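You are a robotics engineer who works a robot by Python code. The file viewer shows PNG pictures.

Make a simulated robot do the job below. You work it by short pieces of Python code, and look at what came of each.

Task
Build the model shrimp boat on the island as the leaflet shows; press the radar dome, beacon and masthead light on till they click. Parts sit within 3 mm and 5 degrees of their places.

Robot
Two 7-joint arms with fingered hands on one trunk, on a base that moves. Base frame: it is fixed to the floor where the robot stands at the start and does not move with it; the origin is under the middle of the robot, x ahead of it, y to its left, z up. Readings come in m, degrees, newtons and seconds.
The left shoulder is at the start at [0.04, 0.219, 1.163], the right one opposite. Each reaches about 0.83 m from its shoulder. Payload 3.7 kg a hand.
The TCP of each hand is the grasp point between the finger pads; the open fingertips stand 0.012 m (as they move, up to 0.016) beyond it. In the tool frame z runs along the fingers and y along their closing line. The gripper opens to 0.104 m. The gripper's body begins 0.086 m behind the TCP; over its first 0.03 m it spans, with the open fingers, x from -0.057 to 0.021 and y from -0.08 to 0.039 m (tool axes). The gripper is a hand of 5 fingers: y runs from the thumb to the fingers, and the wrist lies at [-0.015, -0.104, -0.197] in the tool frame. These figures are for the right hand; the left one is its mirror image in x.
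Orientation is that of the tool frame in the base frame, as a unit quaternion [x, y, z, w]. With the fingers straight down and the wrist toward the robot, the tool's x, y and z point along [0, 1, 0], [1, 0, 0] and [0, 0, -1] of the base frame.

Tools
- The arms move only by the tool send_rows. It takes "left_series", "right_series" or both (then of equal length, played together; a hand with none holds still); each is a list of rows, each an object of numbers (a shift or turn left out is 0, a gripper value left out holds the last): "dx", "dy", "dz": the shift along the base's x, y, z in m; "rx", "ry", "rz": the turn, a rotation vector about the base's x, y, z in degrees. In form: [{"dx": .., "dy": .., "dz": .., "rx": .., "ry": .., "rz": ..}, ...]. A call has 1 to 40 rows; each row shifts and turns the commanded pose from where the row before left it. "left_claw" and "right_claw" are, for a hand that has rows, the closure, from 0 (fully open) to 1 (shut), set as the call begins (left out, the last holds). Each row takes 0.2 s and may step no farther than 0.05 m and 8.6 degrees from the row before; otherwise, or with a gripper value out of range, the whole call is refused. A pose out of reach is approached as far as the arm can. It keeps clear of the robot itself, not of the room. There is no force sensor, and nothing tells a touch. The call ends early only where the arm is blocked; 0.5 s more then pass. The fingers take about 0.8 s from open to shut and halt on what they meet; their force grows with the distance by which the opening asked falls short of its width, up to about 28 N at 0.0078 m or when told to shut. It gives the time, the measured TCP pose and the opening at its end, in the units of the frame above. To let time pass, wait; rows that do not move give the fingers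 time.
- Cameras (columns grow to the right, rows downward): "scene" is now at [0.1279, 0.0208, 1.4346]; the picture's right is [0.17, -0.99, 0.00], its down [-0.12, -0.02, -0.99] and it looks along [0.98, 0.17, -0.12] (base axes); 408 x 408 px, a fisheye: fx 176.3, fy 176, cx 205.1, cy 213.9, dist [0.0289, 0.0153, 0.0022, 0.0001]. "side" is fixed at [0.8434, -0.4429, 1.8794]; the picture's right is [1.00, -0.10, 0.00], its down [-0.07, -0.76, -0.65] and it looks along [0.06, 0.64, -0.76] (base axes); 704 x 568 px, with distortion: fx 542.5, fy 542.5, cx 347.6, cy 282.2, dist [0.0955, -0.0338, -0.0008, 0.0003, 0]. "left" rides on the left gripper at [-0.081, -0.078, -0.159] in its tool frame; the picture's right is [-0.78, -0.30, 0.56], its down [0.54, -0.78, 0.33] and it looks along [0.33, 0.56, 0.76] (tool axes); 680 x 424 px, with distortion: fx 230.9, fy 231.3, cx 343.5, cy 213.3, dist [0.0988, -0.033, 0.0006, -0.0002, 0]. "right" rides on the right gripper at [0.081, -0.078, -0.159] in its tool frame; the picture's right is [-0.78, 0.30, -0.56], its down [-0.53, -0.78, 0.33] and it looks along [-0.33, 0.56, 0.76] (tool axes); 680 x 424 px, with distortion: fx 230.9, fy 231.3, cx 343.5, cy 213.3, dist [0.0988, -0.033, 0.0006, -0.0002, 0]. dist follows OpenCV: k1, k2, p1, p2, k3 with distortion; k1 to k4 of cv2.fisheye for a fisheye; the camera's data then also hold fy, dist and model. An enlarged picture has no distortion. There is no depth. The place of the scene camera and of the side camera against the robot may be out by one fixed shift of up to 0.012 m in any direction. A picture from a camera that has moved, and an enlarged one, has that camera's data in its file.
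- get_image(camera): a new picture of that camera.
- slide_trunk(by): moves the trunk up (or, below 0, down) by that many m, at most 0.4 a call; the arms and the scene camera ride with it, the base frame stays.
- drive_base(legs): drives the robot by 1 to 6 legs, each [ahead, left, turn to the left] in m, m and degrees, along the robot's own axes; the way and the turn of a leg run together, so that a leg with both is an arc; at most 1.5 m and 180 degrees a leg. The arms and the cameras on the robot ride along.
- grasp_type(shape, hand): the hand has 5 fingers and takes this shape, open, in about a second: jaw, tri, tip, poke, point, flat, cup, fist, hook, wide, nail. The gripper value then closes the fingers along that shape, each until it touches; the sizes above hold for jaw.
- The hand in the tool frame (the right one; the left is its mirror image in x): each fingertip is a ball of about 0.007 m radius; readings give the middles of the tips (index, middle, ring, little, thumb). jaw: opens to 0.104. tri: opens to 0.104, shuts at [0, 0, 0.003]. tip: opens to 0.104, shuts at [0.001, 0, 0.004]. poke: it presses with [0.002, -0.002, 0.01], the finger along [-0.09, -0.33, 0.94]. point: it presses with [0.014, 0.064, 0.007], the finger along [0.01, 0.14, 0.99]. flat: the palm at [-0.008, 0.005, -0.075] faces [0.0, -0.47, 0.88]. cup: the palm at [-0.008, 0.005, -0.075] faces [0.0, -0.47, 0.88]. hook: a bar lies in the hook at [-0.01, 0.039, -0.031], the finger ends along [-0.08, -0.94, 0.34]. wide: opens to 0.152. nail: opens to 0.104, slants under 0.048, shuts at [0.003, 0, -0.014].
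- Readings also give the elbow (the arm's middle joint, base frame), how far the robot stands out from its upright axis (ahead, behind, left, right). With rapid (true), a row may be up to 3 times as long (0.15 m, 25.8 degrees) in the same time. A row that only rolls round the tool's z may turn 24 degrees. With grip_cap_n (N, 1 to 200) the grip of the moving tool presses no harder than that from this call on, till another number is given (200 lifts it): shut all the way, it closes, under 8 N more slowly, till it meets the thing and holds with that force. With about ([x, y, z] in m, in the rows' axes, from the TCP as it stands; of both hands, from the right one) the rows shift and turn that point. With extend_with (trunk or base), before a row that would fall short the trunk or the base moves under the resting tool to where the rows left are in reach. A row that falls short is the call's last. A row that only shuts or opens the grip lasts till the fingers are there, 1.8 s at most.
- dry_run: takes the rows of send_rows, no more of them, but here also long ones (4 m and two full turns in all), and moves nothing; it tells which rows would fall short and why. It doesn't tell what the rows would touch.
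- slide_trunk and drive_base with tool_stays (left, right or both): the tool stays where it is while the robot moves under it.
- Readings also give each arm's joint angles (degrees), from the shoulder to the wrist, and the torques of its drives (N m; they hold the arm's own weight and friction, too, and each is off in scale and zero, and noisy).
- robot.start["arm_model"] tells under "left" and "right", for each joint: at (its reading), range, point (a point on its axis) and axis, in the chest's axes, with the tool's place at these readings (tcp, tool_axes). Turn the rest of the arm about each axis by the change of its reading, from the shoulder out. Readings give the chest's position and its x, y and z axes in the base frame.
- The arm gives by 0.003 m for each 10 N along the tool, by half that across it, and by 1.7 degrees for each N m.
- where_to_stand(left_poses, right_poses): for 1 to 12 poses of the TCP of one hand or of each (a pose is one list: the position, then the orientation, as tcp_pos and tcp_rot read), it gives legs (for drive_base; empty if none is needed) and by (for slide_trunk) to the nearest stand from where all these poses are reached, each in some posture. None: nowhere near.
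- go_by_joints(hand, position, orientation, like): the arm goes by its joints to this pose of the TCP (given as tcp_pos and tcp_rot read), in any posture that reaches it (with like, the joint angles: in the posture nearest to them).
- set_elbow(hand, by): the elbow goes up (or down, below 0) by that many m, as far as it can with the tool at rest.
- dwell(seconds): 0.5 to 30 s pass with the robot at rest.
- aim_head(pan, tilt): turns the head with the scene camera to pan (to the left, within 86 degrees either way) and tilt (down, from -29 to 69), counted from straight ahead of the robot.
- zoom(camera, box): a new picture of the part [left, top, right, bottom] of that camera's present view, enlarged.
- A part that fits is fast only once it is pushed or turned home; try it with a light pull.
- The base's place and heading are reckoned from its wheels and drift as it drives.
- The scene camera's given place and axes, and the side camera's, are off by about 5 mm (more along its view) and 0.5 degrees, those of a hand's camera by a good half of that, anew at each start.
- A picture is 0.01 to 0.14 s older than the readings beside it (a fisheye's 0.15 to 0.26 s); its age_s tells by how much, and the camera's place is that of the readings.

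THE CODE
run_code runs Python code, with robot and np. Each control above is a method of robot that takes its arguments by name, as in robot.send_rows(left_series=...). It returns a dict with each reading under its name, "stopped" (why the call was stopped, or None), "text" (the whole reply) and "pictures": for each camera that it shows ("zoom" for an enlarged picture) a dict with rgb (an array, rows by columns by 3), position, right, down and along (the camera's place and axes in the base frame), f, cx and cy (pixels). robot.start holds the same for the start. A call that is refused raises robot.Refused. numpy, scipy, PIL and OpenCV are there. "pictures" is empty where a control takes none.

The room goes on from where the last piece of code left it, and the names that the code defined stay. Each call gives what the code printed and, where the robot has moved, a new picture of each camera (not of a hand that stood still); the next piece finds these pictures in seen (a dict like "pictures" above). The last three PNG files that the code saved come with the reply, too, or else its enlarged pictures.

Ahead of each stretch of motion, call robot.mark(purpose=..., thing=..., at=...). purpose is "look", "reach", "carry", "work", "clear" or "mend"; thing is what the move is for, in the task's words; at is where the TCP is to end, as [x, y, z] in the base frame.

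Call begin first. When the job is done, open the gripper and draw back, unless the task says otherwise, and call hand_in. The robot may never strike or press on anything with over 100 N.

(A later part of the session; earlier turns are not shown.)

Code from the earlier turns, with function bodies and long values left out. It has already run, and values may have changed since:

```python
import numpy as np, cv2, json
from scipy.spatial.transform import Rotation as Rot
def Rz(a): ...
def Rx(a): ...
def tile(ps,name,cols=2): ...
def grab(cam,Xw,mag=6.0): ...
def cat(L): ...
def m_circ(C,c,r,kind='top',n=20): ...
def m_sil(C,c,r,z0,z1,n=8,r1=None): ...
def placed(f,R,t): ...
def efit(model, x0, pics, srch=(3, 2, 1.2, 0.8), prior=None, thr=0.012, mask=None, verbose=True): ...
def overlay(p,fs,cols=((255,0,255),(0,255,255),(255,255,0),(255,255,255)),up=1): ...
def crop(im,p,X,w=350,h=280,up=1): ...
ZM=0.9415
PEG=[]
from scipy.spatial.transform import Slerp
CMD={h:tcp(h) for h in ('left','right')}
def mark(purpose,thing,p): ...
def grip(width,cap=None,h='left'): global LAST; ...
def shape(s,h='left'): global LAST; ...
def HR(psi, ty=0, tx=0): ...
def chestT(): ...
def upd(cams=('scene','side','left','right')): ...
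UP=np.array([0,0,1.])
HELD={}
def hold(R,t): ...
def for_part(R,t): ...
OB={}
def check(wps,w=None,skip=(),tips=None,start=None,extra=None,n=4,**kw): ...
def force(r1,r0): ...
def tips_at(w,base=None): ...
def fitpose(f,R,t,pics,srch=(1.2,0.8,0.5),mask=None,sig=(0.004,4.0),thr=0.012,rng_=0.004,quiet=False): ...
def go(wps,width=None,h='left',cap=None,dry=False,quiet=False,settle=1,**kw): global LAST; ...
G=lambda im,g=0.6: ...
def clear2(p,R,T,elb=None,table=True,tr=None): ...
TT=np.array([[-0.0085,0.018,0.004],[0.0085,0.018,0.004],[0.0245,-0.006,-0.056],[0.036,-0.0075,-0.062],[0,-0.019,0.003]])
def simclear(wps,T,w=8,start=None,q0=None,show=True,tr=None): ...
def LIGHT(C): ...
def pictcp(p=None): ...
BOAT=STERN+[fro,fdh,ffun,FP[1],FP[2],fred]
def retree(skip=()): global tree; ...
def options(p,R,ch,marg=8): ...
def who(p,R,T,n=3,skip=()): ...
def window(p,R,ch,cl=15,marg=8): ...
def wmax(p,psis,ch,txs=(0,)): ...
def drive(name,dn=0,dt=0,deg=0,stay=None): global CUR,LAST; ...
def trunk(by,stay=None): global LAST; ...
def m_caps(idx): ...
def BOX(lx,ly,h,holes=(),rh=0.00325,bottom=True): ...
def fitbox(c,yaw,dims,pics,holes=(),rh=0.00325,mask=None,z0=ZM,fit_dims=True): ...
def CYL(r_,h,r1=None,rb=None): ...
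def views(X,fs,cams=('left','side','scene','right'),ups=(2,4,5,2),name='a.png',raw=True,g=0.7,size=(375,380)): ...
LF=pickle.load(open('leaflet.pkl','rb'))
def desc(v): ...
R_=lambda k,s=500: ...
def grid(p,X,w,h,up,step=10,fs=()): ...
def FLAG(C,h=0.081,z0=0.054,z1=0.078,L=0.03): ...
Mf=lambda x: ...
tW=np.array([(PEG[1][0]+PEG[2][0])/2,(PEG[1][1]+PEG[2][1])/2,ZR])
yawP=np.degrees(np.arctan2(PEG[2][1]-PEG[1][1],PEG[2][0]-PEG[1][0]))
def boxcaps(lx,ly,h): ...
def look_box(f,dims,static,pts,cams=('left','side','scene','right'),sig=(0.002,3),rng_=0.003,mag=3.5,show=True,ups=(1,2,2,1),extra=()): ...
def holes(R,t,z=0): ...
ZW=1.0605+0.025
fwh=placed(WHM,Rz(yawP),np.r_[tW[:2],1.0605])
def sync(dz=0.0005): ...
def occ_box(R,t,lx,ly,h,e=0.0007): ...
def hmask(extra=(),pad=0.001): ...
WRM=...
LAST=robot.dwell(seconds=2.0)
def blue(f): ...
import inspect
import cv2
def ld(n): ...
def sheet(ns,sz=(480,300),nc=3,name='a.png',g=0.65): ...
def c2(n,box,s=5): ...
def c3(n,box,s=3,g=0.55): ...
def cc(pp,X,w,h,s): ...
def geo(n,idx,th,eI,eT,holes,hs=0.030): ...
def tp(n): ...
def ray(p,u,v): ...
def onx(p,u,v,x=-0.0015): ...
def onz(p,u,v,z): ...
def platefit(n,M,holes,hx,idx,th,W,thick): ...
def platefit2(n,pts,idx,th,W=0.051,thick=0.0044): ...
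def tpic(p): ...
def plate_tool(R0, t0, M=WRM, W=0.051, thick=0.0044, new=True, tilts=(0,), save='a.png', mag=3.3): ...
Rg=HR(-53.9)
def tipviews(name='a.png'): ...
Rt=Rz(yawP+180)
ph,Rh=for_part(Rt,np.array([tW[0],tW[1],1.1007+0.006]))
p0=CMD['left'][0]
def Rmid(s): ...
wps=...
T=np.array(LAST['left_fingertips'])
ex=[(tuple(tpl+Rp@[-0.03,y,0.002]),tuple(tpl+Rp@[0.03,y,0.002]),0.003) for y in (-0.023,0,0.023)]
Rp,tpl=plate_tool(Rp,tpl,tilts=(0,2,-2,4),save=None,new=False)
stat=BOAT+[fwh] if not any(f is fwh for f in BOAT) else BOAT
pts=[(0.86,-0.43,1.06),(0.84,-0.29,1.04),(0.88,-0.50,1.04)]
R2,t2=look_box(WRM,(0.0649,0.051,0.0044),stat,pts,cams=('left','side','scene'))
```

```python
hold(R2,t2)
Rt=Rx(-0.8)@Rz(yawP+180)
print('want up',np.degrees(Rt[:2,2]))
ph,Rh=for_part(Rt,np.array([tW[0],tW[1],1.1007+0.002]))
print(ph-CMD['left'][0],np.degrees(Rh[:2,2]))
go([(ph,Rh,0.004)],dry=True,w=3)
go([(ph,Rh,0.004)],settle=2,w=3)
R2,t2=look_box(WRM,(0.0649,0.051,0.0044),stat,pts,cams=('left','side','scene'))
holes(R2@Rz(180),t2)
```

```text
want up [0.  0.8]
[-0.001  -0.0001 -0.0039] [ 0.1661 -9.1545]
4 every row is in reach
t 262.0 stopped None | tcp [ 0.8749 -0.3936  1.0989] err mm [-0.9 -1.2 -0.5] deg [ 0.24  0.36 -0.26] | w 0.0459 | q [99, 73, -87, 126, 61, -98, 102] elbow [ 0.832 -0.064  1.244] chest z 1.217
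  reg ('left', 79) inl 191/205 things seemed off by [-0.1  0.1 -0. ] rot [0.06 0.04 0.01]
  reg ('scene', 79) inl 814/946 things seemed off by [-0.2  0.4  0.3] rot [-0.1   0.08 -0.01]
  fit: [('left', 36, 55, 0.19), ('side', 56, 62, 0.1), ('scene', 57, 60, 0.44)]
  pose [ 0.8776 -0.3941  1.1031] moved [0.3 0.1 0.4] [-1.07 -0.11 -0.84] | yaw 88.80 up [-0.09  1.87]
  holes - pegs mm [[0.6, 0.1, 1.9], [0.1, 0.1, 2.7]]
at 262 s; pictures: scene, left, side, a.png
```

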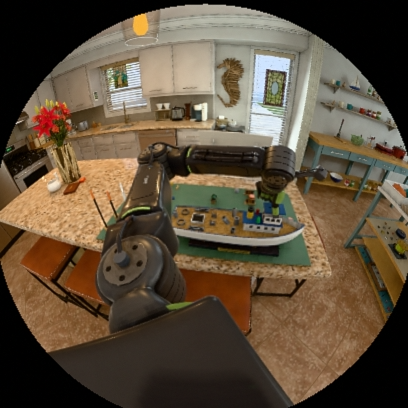

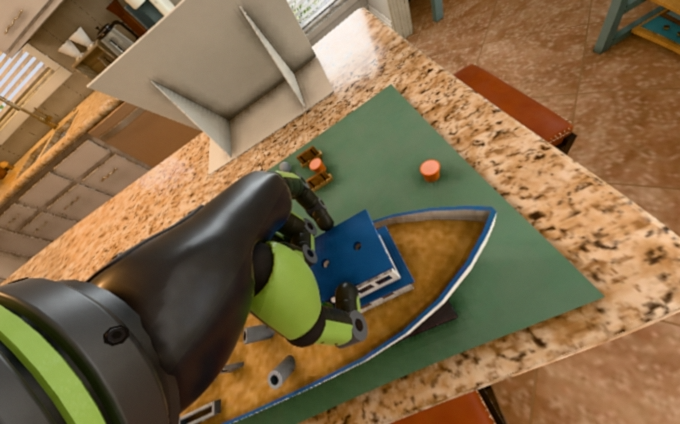

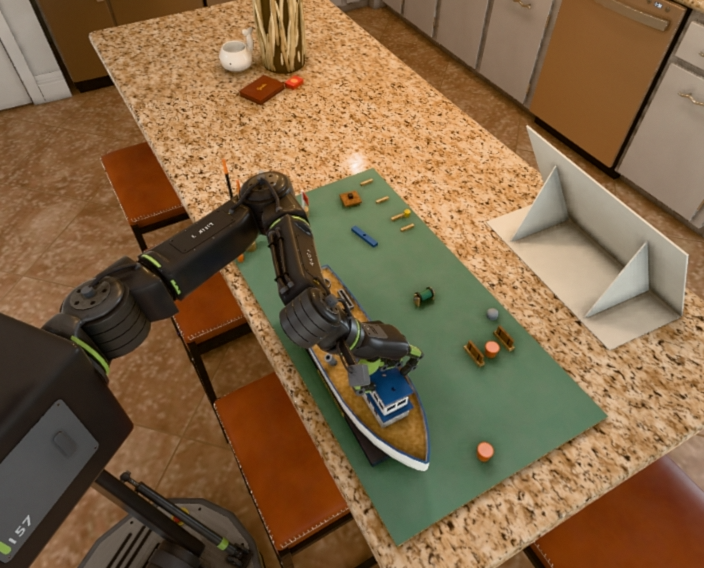

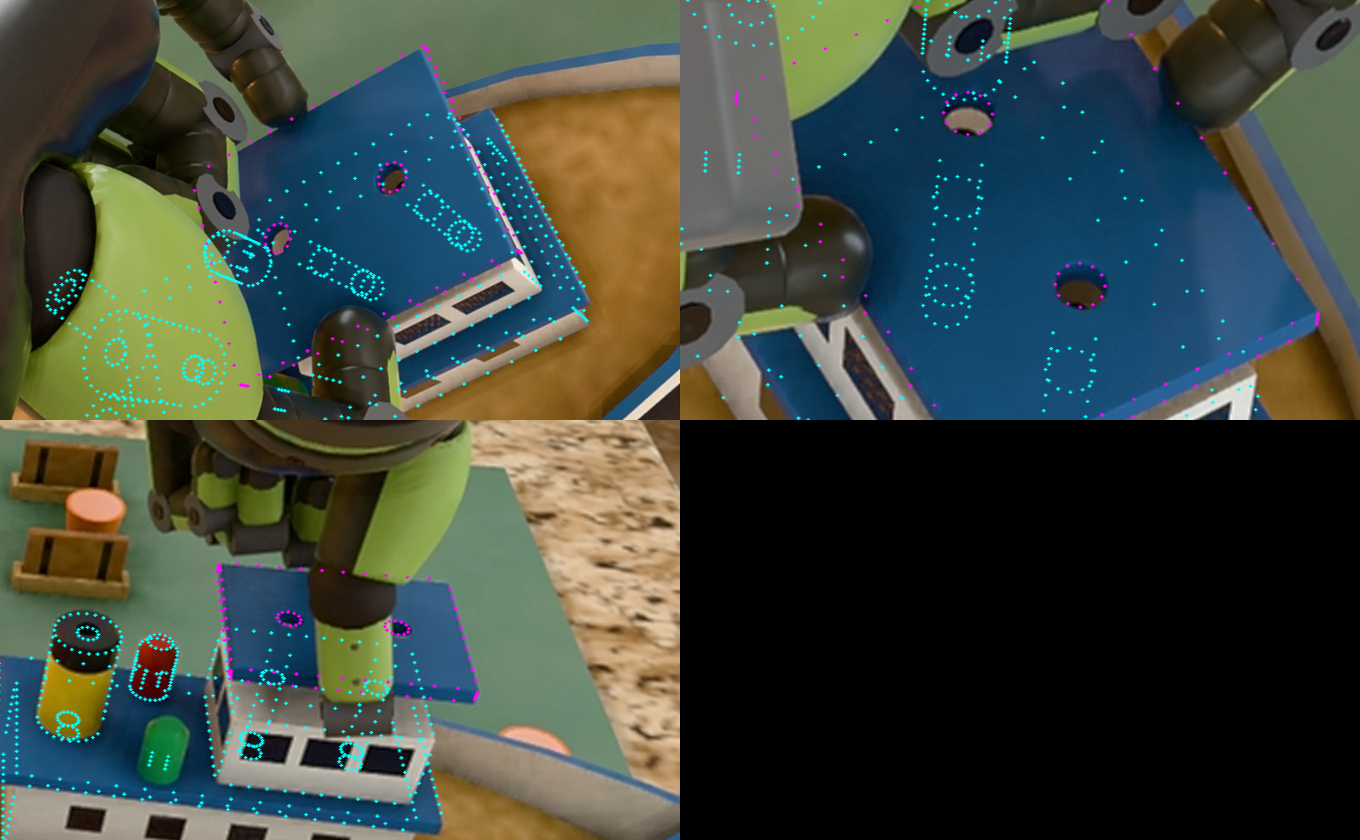

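```python
hold(R2,t2); r_h=LAST
Rt=Rx(-1.0)@Rz(yawP+180-0.2)
ph,Rh=for_part(Rt,np.array([tW[0],tW[1],1.1007+0.0008]))
go([(ph,Rh,0.002),(ph+[0,0,-0.0055],Rh,0.002)],settle=2,w=2); force(LAST,r_h)
print(LAST['left_fingertips'])
R2,t2=look_box(WRM,(0.0649,0.051,0.0044),stat,pts,cams=('left','side','scene'))
holes(R2@Rz(180),t2)
```

```text
t 263.7 stopped None | tcp [ 0.8747 -0.392   1.091 ] err mm [-0.7  0.4 -1.3] deg [ 0.29  0.43 -0.27] | w 0.046 | q [98, 73, -87, 126, 60, -99, 103] elbow [ 0.831 -0.071  1.247] chest z 1.217
  dtorque [-0.35  0.33 -0.47 -0.17  0.12 -0.39 -0.14] force on hand ~ [-0.3 -1.1  0.8]
[[-0.0011, 0.0305, -0.0128], [0.0092, -0.003, -0.0574], [0.0252, -0.0036, -0.0657], [0.0373, -0.0048, -0.0706], [-0.0007, -0.0289, -0.0137]]
  reg ('left', 80) inl 191/199 things seemed off by [ 0.2 -0.2  0.4] rot [-0.    0.04 -0.01]
  reg ('scene', 80) inl 803/922 things seemed off by [-0.3  0.5  0.5] rot [-0.08  0.08 -0.04]
  fit: [('left', 53, 64, 0.16), ('side', 54, 61, 0.11), ('scene', 54, 58, 0.42)]
  pose [ 0.8776 -0.3937  1.0941] moved [ 0.3  0.4 -1.9] [-0.01  0.42  0.14] | yaw 89.60 up [0.41 1.01]
  holes - pegs mm [[0.3, 0.4, -6.8], [0.3, 0.5, -6.4]]
at 264 s; pictures: scene, left, side, a.png
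```

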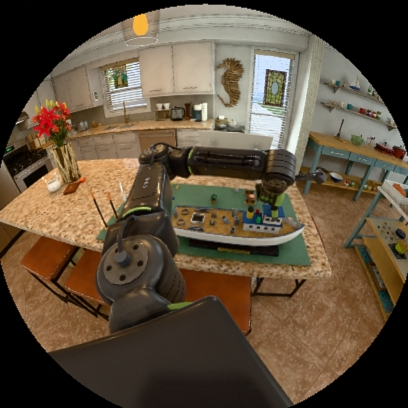

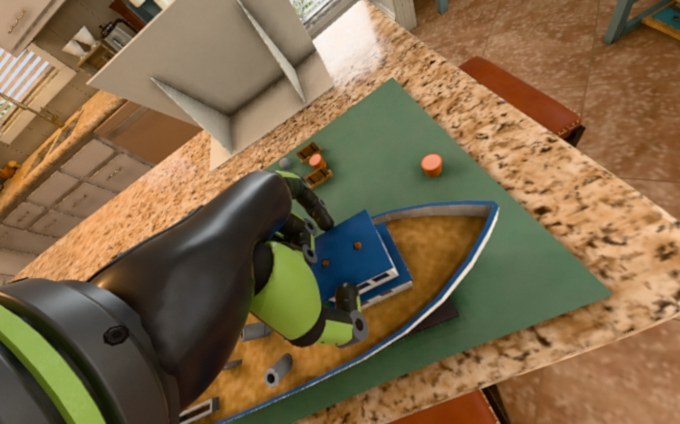

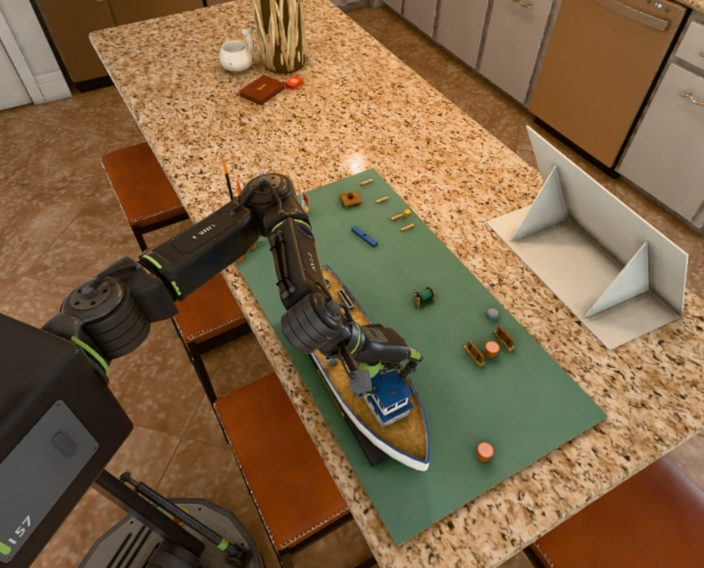

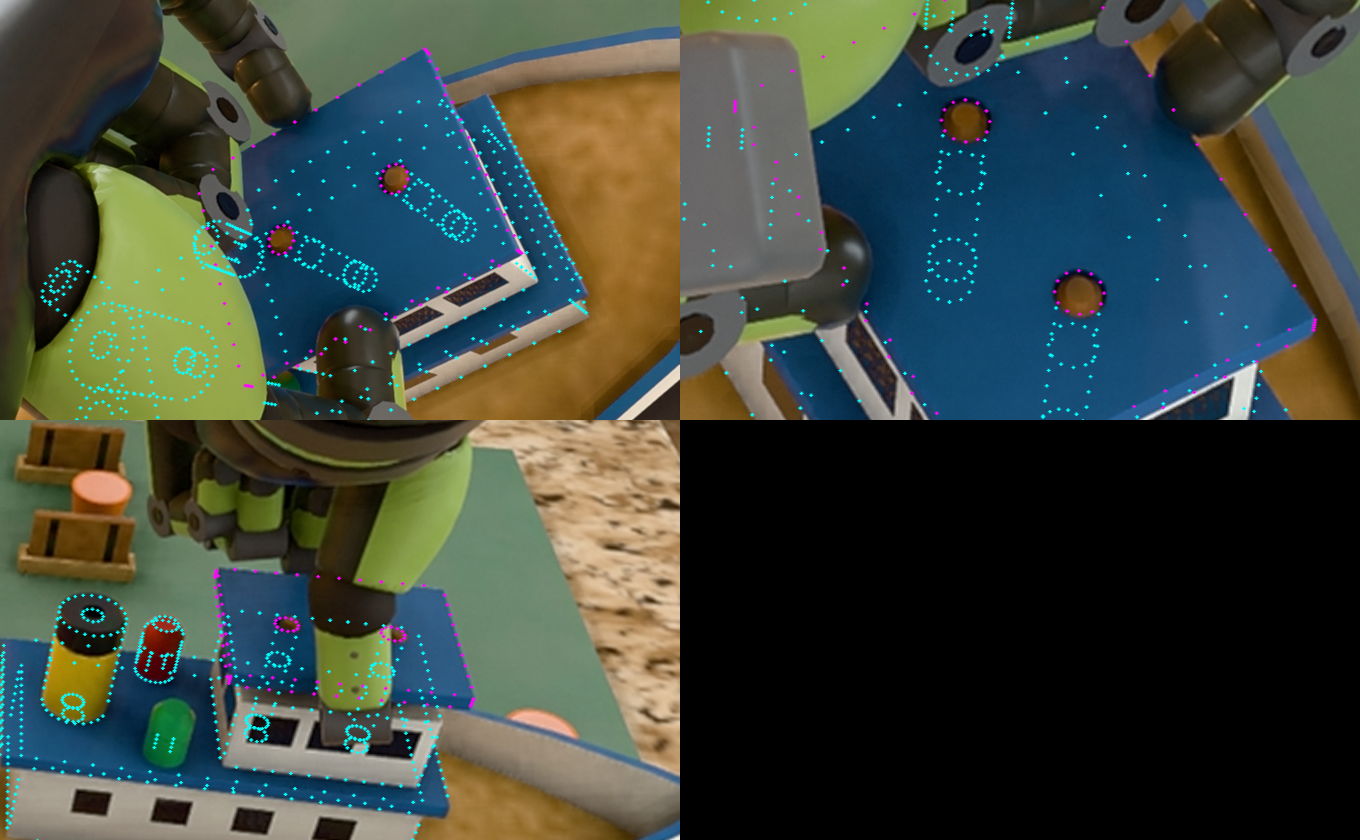

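```python
r_h=LAST
p0,Rh=CMD['left']; pe=p0+[-0.0002,-0.0003,-0.0083]
mark('carry','wheelhouse roof',pe)
go([(pe,Rh,0.003)],settle=1); force(LAST,r_h)
mark('clear','wheelhouse roof',pe)
grip(0.057)
R2,t2=look_box(WRM,(0.0649,0.051,0.0044),stat,pts,cams=('left','side','scene'))
holes(R2@Rz(180),t2); print('bottom above wheelhouse top mm',1000*(t2[2]-ZW))
```

```text
t 265.0 stopped None | tcp [ 0.8748 -0.3935  1.0832] err mm [-0.5 -0.8 -0.8] deg [ 0.35  0.34 -0.17] | w 0.0459 | q [97, 73, -88, 126, 59, -98, 103] elbow [ 0.834 -0.069  1.243] chest z 1.217
  dtorque [ 0.12 -0.03  0.08  0.02 -0.12  0.39  0.08] force on hand ~ [-0.3  0.8  0.1]
t 266.3 stopped None | tcp [ 0.875  -0.3936  1.0828] err mm [-0.2 -0.9 -1.2] deg [ 0.28  0.43 -0.18] | w 0.0568 | q [97, 73, -88, 126, 59, -98, 103] elbow [ 0.834 -0.069  1.243] chest z 1.217
tips [[0.0006, 0.0342, -0.0066], [0.0091, -0.0041, -0.0485], [0.0261, -0.0076, -0.0599], [0.0364, -0.0085, -0.0646], [-0.0005, -0.0369, -0.0084]]
  reg ('left', 81) inl 164/169 things seemed off by [ 0.6 -0.4  0.3] rot [-0.01 -0.   -0.05]
  reg ('scene', 81) inl 737/863 things seemed off by [-0.4  0.4  0.3] rot [-0.06  0.04 -0.02]
  fit: [('left', 62, 70, 0.08), ('side', 52, 58, 0.12), ('scene', 46, 54, 0.29)]
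  pose [ 0.8771 -0.3938  1.0866] moved [ 0.1  0.6 -1.1] [ 0.66 -0.29 -0.05] | yaw 89.39 up [-0.29  0.34]
  holes - pegs mm [[-0.1, 0.3, -14.2], [-0.2, 0.3, -14.2]]
bottom above wheelhouse top mm 1.0604694252434044
at 266 s; pictures: scene, left, side, a.png
```

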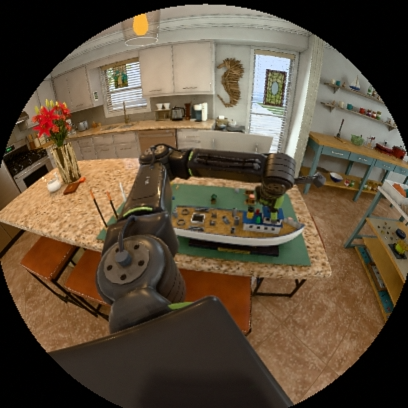

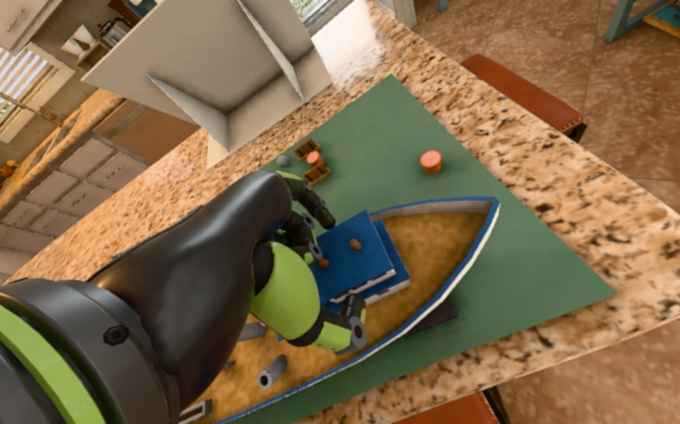

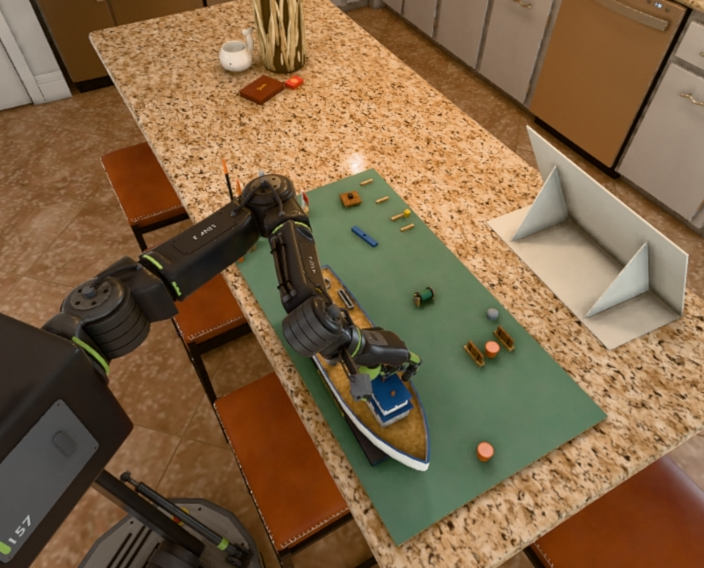

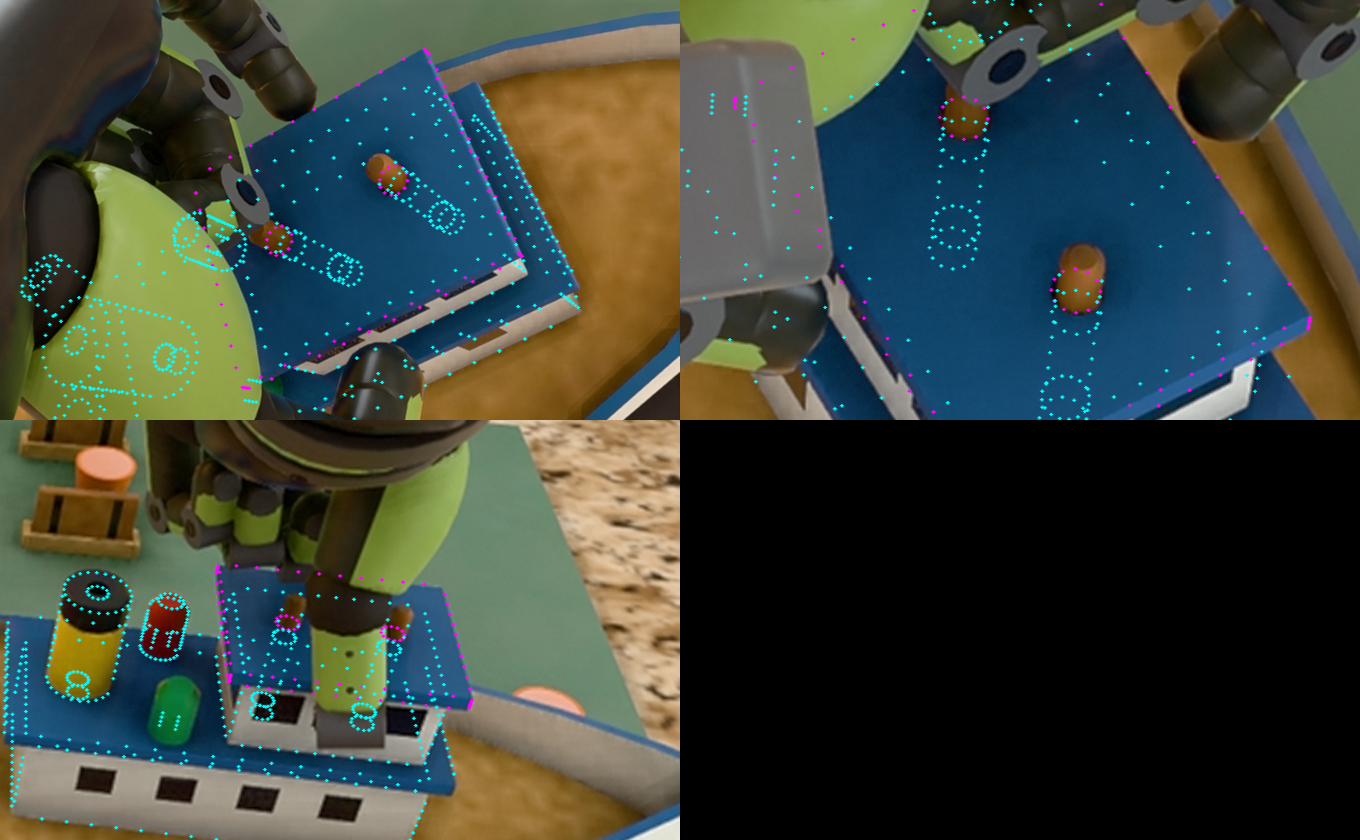

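```python
fwr=placed(WRM,R2,t2); twr=t2.copy(); Rwr=R2.copy()
print({k:np.array(v).shape for k,v in LF.items() if k[0]=='right'})
def lf(keys,name='b.png',nc=3,s=1.0,g=0.9): tile([G(cv2.resize(np.array(LF[('right',)+k]),None,fx=s,fy=s,interpolation=cv2.INTER_AREA if s<1 else cv2.INTER_CUBIC),g) for k in keys],name,nc)
h_,w_=np.array(LF[('right',1,1)]).shape[:2]
lf([(0,0),(1,0),(1,1),(1,2),(1,3),(1,4)],s=480/w_)
Xd=np.array([1.2064,-0.2861,ZM+0.008])
ps=views(Xd,[],cams=('left','side','scene'),ups=(3,3,5),size=(450,380),raw=False)
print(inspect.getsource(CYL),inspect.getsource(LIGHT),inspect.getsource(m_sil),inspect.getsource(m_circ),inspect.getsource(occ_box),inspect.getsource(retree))
print(list(OB.keys()))
```

```text
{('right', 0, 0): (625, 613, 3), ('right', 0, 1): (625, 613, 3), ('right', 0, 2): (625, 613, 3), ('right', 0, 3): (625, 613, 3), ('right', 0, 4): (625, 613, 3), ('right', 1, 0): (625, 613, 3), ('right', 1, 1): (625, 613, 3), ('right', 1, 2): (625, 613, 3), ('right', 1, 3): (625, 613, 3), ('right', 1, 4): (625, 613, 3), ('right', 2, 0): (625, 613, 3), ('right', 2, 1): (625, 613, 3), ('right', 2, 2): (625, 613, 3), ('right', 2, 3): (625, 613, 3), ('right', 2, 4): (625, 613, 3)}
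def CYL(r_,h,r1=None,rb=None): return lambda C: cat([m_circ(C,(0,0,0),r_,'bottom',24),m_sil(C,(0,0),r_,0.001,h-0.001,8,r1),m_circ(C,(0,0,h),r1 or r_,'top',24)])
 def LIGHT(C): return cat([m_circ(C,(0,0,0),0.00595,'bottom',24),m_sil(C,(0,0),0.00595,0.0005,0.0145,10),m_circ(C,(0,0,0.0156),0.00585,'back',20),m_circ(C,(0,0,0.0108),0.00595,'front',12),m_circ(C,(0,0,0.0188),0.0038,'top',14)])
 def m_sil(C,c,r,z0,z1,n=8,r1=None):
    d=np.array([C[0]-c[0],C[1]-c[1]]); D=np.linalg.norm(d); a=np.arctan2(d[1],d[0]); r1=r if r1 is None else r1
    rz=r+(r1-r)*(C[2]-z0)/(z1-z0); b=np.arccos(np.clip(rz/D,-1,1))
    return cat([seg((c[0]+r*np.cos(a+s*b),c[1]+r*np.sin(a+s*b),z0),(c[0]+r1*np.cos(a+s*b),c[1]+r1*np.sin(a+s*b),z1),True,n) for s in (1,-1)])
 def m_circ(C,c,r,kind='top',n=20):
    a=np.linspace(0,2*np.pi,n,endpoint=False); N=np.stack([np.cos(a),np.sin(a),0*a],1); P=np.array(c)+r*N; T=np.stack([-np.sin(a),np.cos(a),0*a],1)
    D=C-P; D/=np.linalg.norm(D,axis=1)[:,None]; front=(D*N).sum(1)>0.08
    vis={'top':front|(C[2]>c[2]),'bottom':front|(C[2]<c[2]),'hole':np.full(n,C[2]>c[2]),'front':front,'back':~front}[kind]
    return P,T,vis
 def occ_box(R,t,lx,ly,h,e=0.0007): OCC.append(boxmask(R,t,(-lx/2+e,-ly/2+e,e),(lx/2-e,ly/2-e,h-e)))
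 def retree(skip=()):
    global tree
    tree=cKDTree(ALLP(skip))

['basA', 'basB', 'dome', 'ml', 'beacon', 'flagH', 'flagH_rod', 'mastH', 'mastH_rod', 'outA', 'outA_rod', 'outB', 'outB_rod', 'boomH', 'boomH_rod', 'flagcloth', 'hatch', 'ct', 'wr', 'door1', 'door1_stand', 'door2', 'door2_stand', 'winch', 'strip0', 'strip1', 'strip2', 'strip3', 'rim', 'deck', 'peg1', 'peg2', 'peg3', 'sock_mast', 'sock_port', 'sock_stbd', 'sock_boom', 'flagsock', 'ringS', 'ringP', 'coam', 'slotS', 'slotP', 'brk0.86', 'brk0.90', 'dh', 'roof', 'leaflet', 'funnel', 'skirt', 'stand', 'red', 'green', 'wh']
at 266 s; pictures: b.png, a.png
```

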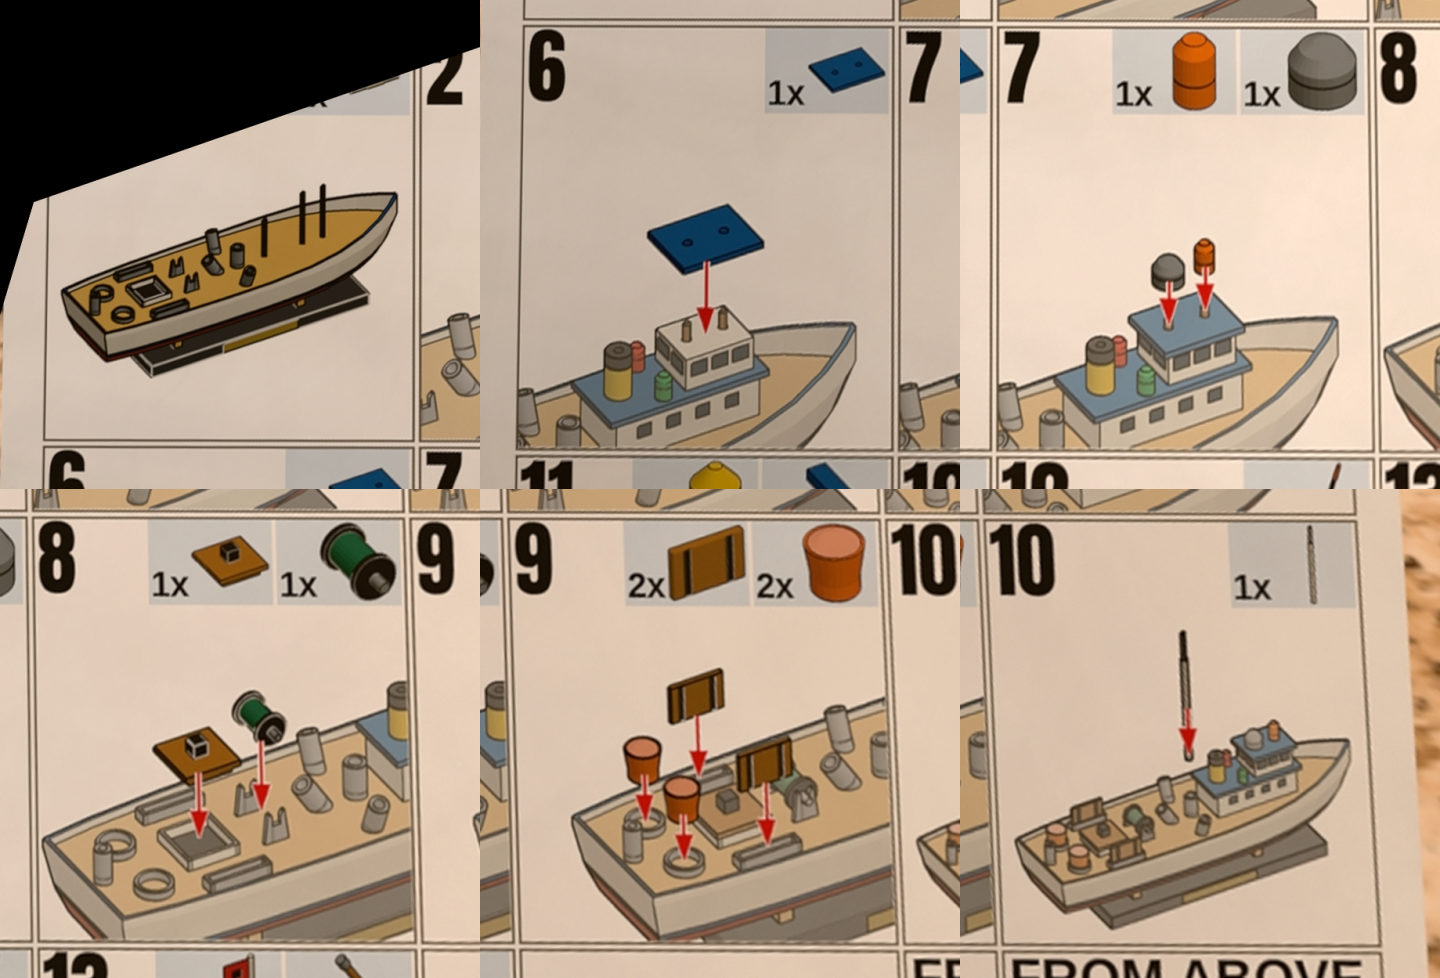

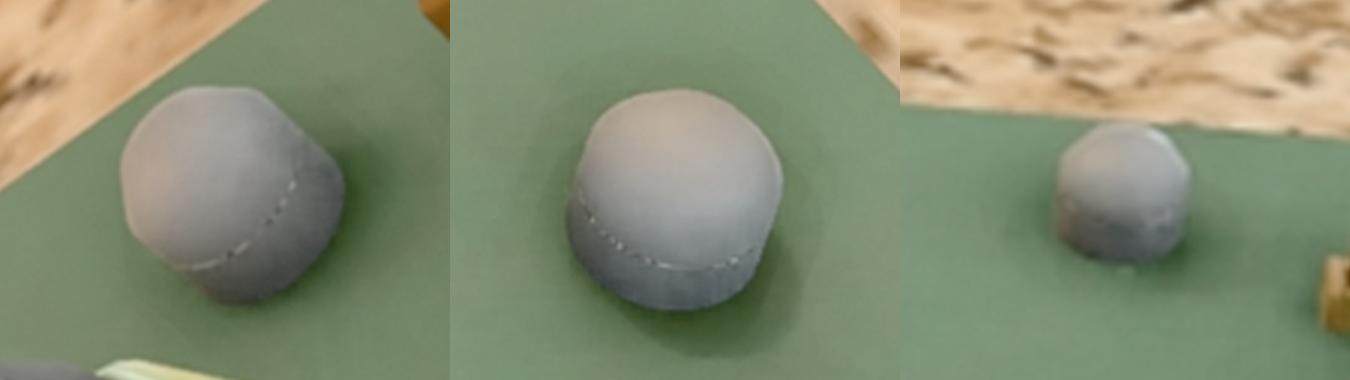

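```python
def REV(prof,n=36,rings=(),cyl=None):
    prof=np.array(prof,float); a=np.linspace(0,2*np.pi,n,endpoint=False)+0.04
    def g(C):
        c=np.array([0,0,prof[:,1].mean()]); d=c-C; D=np.linalg.norm(d); d/=D; u=np.cross(d,UP); u/=np.linalg.norm(u); v=np.cross(d,u)
        Ns=np.cos(a)[:,None]*u+np.sin(a)[:,None]*v; P=[];T=[]
        for N in Ns:
            N2=N.copy()
            for it in range(3):
                h=np.array([N2[0],N2[1],0]); h/=np.linalg.norm(h)+1e-12; Q=prof[:,:1]*h+prof[:,1:]*UP; k=np.argmax(Q@N2); r_=Q[k]-C; r_/=np.linalg.norm(r_); N2=N-(N@r_)/(d@r_)*d; N2/=np.linalg.norm(N2)
            P.append(Q[k]); T.append(np.cross(UP,h))
        L=[(np.array(P),np.array(T),np.ones(n,bool))]
        z0,z1=cyl or (prof[0,1],prof[1,1]); L.append(m_sil(C,(0,0),prof[0,0],z0+0.001,z1-0.001,6,prof[1,0]))
        for r_,z in rings: L.append(m_circ(C,(0,0,z),r_,'front',20))
        return cat(L)
    return g
Md=lambda x: placed(REV([(x[2],0),(x[2],x[3]),(x[4],x[5]),(x[6],x[7])],rings=[(x[2],x[8])]),np.eye(3),np.array([x[0],x[1],ZM]))
xD=efit(Md,[1.2064,-0.2861,0.0113,0.0155,0.008,0.0205,0.003,0.023,0.0105],ps[1:],srch=(2,1.2,0.8,0.5),prior=[0.003]*2+[0.001,0.002,0.001,0.002,0.001,0.002,0.002])
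print(xD)
tile([G(crop(overlay(p,[Md(xD)],up=u),p,Xd,450,380,u),0.7) for p,u in zip(ps,(3,3,5))],'a.png',3)
print(OB['stand'].min(0),OB['stand'].max(0),OB['skirt'].min(0),OB['skirt'].max(0))
tile([cv2.resize(np.array(LF[('right',1,1)])[20:160,170:540],None,fx=3,fy=3,interpolation=cv2.INTER_CUBIC)],'b.png',1)
```

```text
fit: [('side', 51, 55, 0.05), ('scene', 52, 57, 0.62)]
[ 1.2066 -0.2859  0.0114  0.0118  0.0078  0.0169  0.0026  0.0232  0.0104]
[ 0.823  -0.445   0.9415] [ 0.933  -0.135   0.9615] [ 0.815 -0.504  0.95 ] [ 0.941 -0.066  1.016]
at 266 s; pictures: a.png, b.png
```

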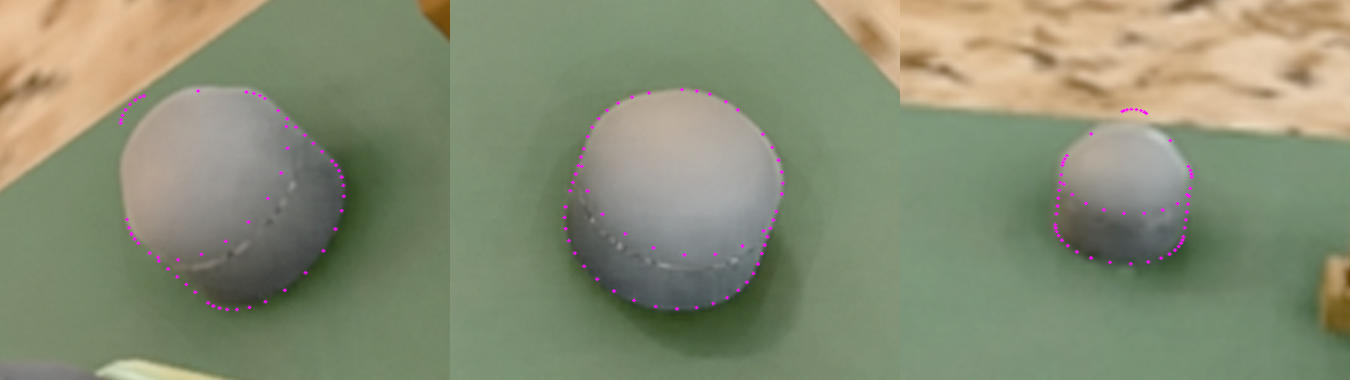

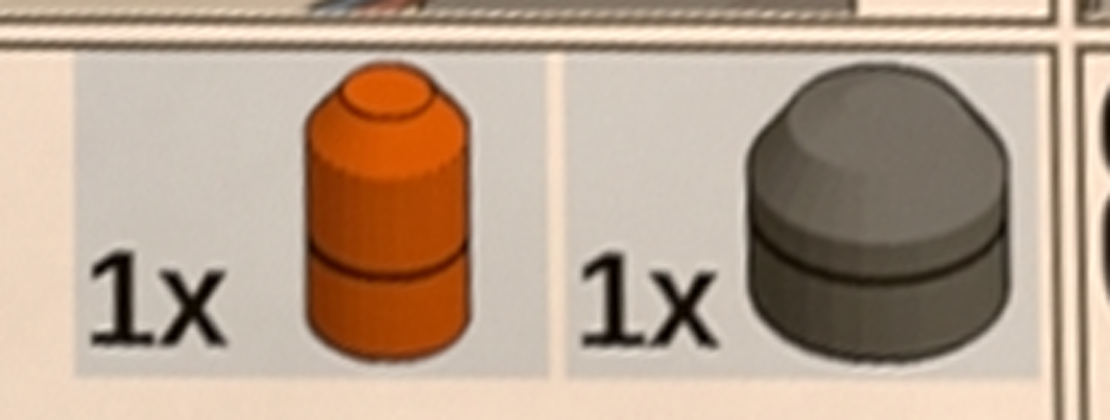

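```python
xD=efit(Md,[1.2066,-0.2859,0.0114,0.0122,0.0078,0.0172,0.003,0.0198,0.0084],ps[1:],srch=(0.8,0.5),prior=[0.003]*2+[0.001,0.001,0.001,0.001,0.0003,0.001,0.001])
print(xD)
DOME=REV([(xD[2],0),(xD[2],xD[3]),(xD[4],xD[5]),(xD[6],xD[7])],rings=[(xD[2],xD[8])])
tile([G(crop(overlay(p,[Md(xD)],up=u),p,Xd,450,380,u),0.7) for p,u in zip(ps,(3,3,5))],'a.png',3)
# obstacles: roof now on the boat
def boxpts(R,t,lx,ly,h,st=0.003):
    g=np.array([[x,y,z] for x in np.linspace(-lx/2,lx/2,int(lx/st)+2) for y in np.linspace(-ly/2,ly/2,int(ly/st)+2) for z in np.linspace(0,h,int(h/st)+2)]); m=(np.abs(g[:,0])>lx/2-1e-6)|(np.abs(g[:,1])>ly/2-1e-6)|(g[:,2]>h-1e-6); return g[m]@R.T+t
def cylpts(t,r_,h,ax=UP,st=0.003):
    ax=np.array(ax,float)/np.linalg.norm(ax); u=np.cross(ax,[1,0.1,0]); u/=np.linalg.norm(u); v=np.cross(ax,u); n=max(6,int(2*np.pi*r_/st))
    return np.array([np.array(t)+rr*(np.cos(a)*u+np.sin(a)*v)+z*ax for rr,z in [(r_,z) for z in np.linspace(0,h,int(h/st)+2)]+[(r_/2,h)] for a in np.linspace(0,2*np.pi,n,endpoint=False)]+[np.array(t)+h*ax])
OB['wr']=boxpts(Rwr,twr,0.0649,0.051,0.0044); occ_box(Rwr,twr,0.0649,0.051,0.0044); retree()
ZWR=twr[2]+0.0044; print(ZWR)
ch=chestT()
Td=tips_at(0.036,TT)
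for psi in (-60,-45,-30,-15,0):
    p=np.array([xD[0],xD[1],ZM+0.013]); R=HR(psi); op=window(p,R,ch); retree(('dome',)); o,tb=clear2(p,R,Td)
    p2=np.array([PEG[1][0],PEG[1][1],ZWR+0.013]); op2=window(p2,R,ch); retree(('dome','wr','peg2','wh')); o2,_=clear2(p2,R,Td)
    print(psi,'pick',len(op)*3,round(1000*o.min()),np.argmin(o),'| place',len(op2)*3,round(1000*o2.min()),np.argmin(o2), op2[len(op2)//2][3].round() if op2 else None)
retree(); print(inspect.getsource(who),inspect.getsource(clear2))
```

```text
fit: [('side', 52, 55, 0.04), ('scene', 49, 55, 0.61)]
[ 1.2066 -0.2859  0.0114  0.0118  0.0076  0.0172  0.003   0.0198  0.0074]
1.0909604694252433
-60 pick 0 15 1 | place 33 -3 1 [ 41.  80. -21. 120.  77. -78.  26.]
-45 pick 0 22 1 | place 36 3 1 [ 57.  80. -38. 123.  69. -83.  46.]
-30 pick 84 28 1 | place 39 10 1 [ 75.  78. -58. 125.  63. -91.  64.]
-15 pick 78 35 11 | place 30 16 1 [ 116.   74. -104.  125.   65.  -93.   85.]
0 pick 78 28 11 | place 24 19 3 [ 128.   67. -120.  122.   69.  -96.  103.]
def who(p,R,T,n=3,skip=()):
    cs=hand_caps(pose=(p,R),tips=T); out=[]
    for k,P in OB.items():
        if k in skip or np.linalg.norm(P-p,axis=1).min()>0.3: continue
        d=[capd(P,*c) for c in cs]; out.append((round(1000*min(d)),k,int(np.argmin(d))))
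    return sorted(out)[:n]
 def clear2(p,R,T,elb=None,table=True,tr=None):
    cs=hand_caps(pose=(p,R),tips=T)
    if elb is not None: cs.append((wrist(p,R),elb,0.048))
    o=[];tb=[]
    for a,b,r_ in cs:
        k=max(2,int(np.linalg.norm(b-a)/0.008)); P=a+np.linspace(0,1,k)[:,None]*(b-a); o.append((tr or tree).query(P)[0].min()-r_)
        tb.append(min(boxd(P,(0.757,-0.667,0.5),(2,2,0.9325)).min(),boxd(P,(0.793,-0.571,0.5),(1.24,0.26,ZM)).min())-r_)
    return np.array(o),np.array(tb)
at 266 s; pictures: a.png
```

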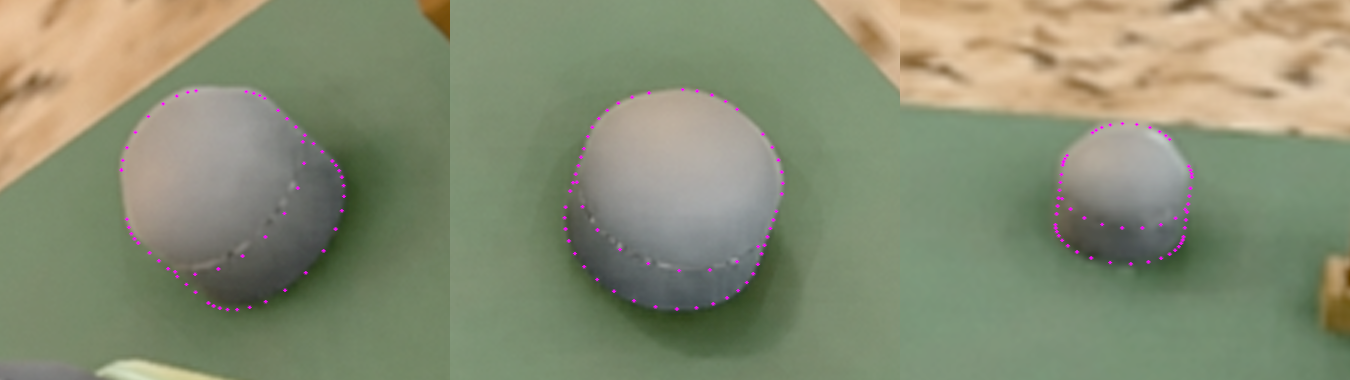

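```python
p0,R0h=CMD['left']; psiD=-20
hov=np.array([xD[0],xD[1],ZM+0.062])
wps=[(p0+[0,0,0.035],R0h,0.02),(np.array([1.02,-0.35,1.125]),HR(-10),0.045),(hov+[-0.02,0,0.03],HR(psiD),0.045),(hov,HR(psiD),0.025)]
T=np.array(LAST['left_fingertips'])
check(wps,tips=T,n=6); simclear(wps,T,w=7.5)
print(who(hov,HR(psiD),tips_at(0.104,TT)))
if go(wps,dry=True):
    mark('reach','radar dome',hov); go(wps,settle=1); shape('tri')
```

```text
clearances mm (pose/47,capsule): [('wr', 0, 0, 1), ('wh', 6, 0, 1), ('peg2', 8, 0, 3), ('peg3', 23, 0, 3), ('funnel', 26, 0, 9), ('roof', 28, 0, 1)]
14 rows (hand,caps,forearm,table,joint): [(0, 1, 151, 226, 16), (10, 1, 154, 239, 15), (23, 12, 157, 253, 15), (19, 12, 158, 260, 17), (34, 12, 158, 260, 21), (53, 13, 158, 259, 26), (79, 13, 156, 256, 31), (98, 13, 152, 239, 38), (110, 1, 146, 220, 45), (91, 1, 140, 201, 52), (75, 1, 134, 182, 53), (62, 1, 127, 163, 42), (51, 1, 124, 150, 36), (48, 1, 123, 145, 33)]
  end q [85, 62, -87, 36, 85, -51, 8] elbow [ 0.843 -0.125  1.215] wrist [ 1.115 -0.237  1.201]
[(54, 'dome', 11), (66, 'door2', 11), (70, 'door1', 11)]
14 every row is in reach
t 270.3 stopped None | tcp [ 1.2075 -0.2849  1.0045] err mm [0.9 1.  1. ] deg [ 0.34 -0.02  0.08] | w 0.0568 | q [86, 61, -88, 34, 86, -50, 7] elbow [ 0.844 -0.134  1.213] chest z 1.217
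tips [[-0.0078, 0.0582, 0.003], [0.0084, 0.0519, 0.0041], [0.0245, -0.0074, -0.0548], [0.0366, -0.0082, -0.0607], [-0.001, -0.0578, 0.002]]
at 271 s; pictures: scene, left, side
```

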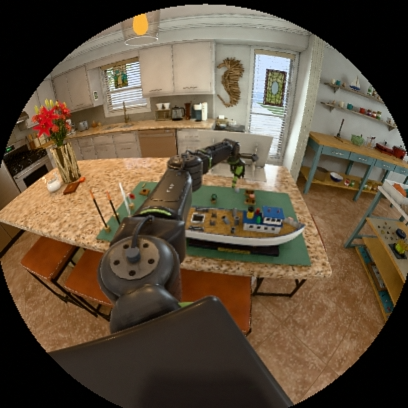

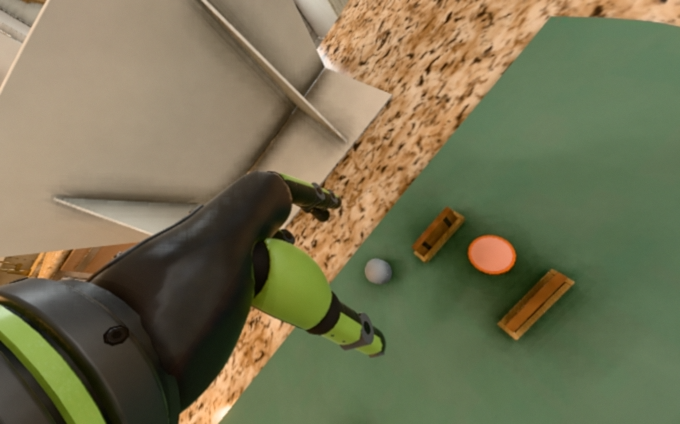

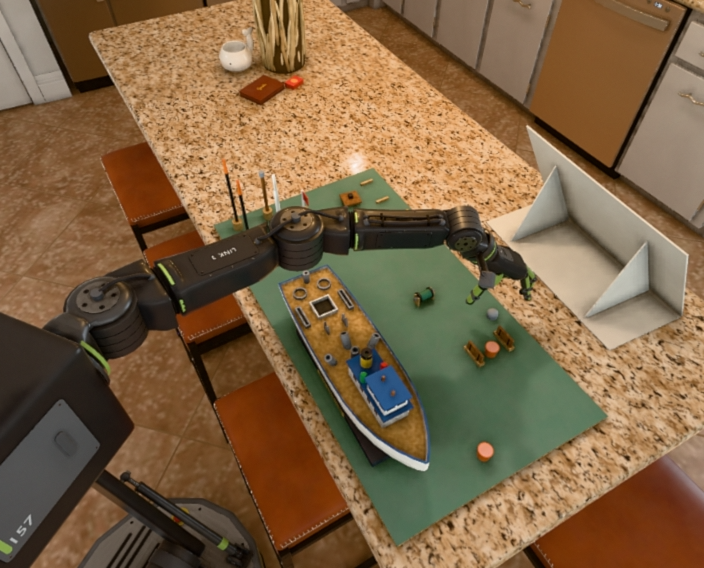

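```python
upd(); m=hmask()
fD=placed(DOME,np.eye(3),np.array([xD[0],xD[1],ZM]))
pl=grab('left',Xd,5)
R_,t_=fitpose(DOME,np.eye(3),np.array([xD[0],xD[1],ZM]),[pl],mask=m,sig=([0.003,0.003,0.0005],[1e-3]*3))
print(pictcp()[0]-CMD['left'][0])
Xb=np.array([1.1459,-0.3589,ZM+0.012])
pb=[grab('left',Xb,4),grab('side',Xb,6),grab('scene',Xb,6)]
pd1=grab('left',np.array([1.112,-0.349,ZM+0.012]),5); pd2=grab('left',np.array([1.186,-0.348,ZM+0.012]),5)
tile([G(overlay(pl,[placed(DOME,R_,t_)]),0.7),G(pb[0]['rgb'],0.7),G(pd1['rgb'],0.7),G(pd2['rgb'],0.7),G(pb[1]['rgb'][70:493,:680],0.7),G(cv2.resize(pb[2]['rgb'][100:311,34:374],None,fx=2,fy=2,interpolation=cv2.INTER_CUBIC),0.7)],'a.png',2)
```

```text
fit: [('left', 54, 54, 0.04)]
  pose [ 1.2063 -0.2845  0.9416] moved [-0.3  1.4  0.1] [-0. -0.  0.] | yaw 0.00 up [-0.  0.]
[0.0014 0.0017 0.0016]
at 271 s; pictures: a.png
```

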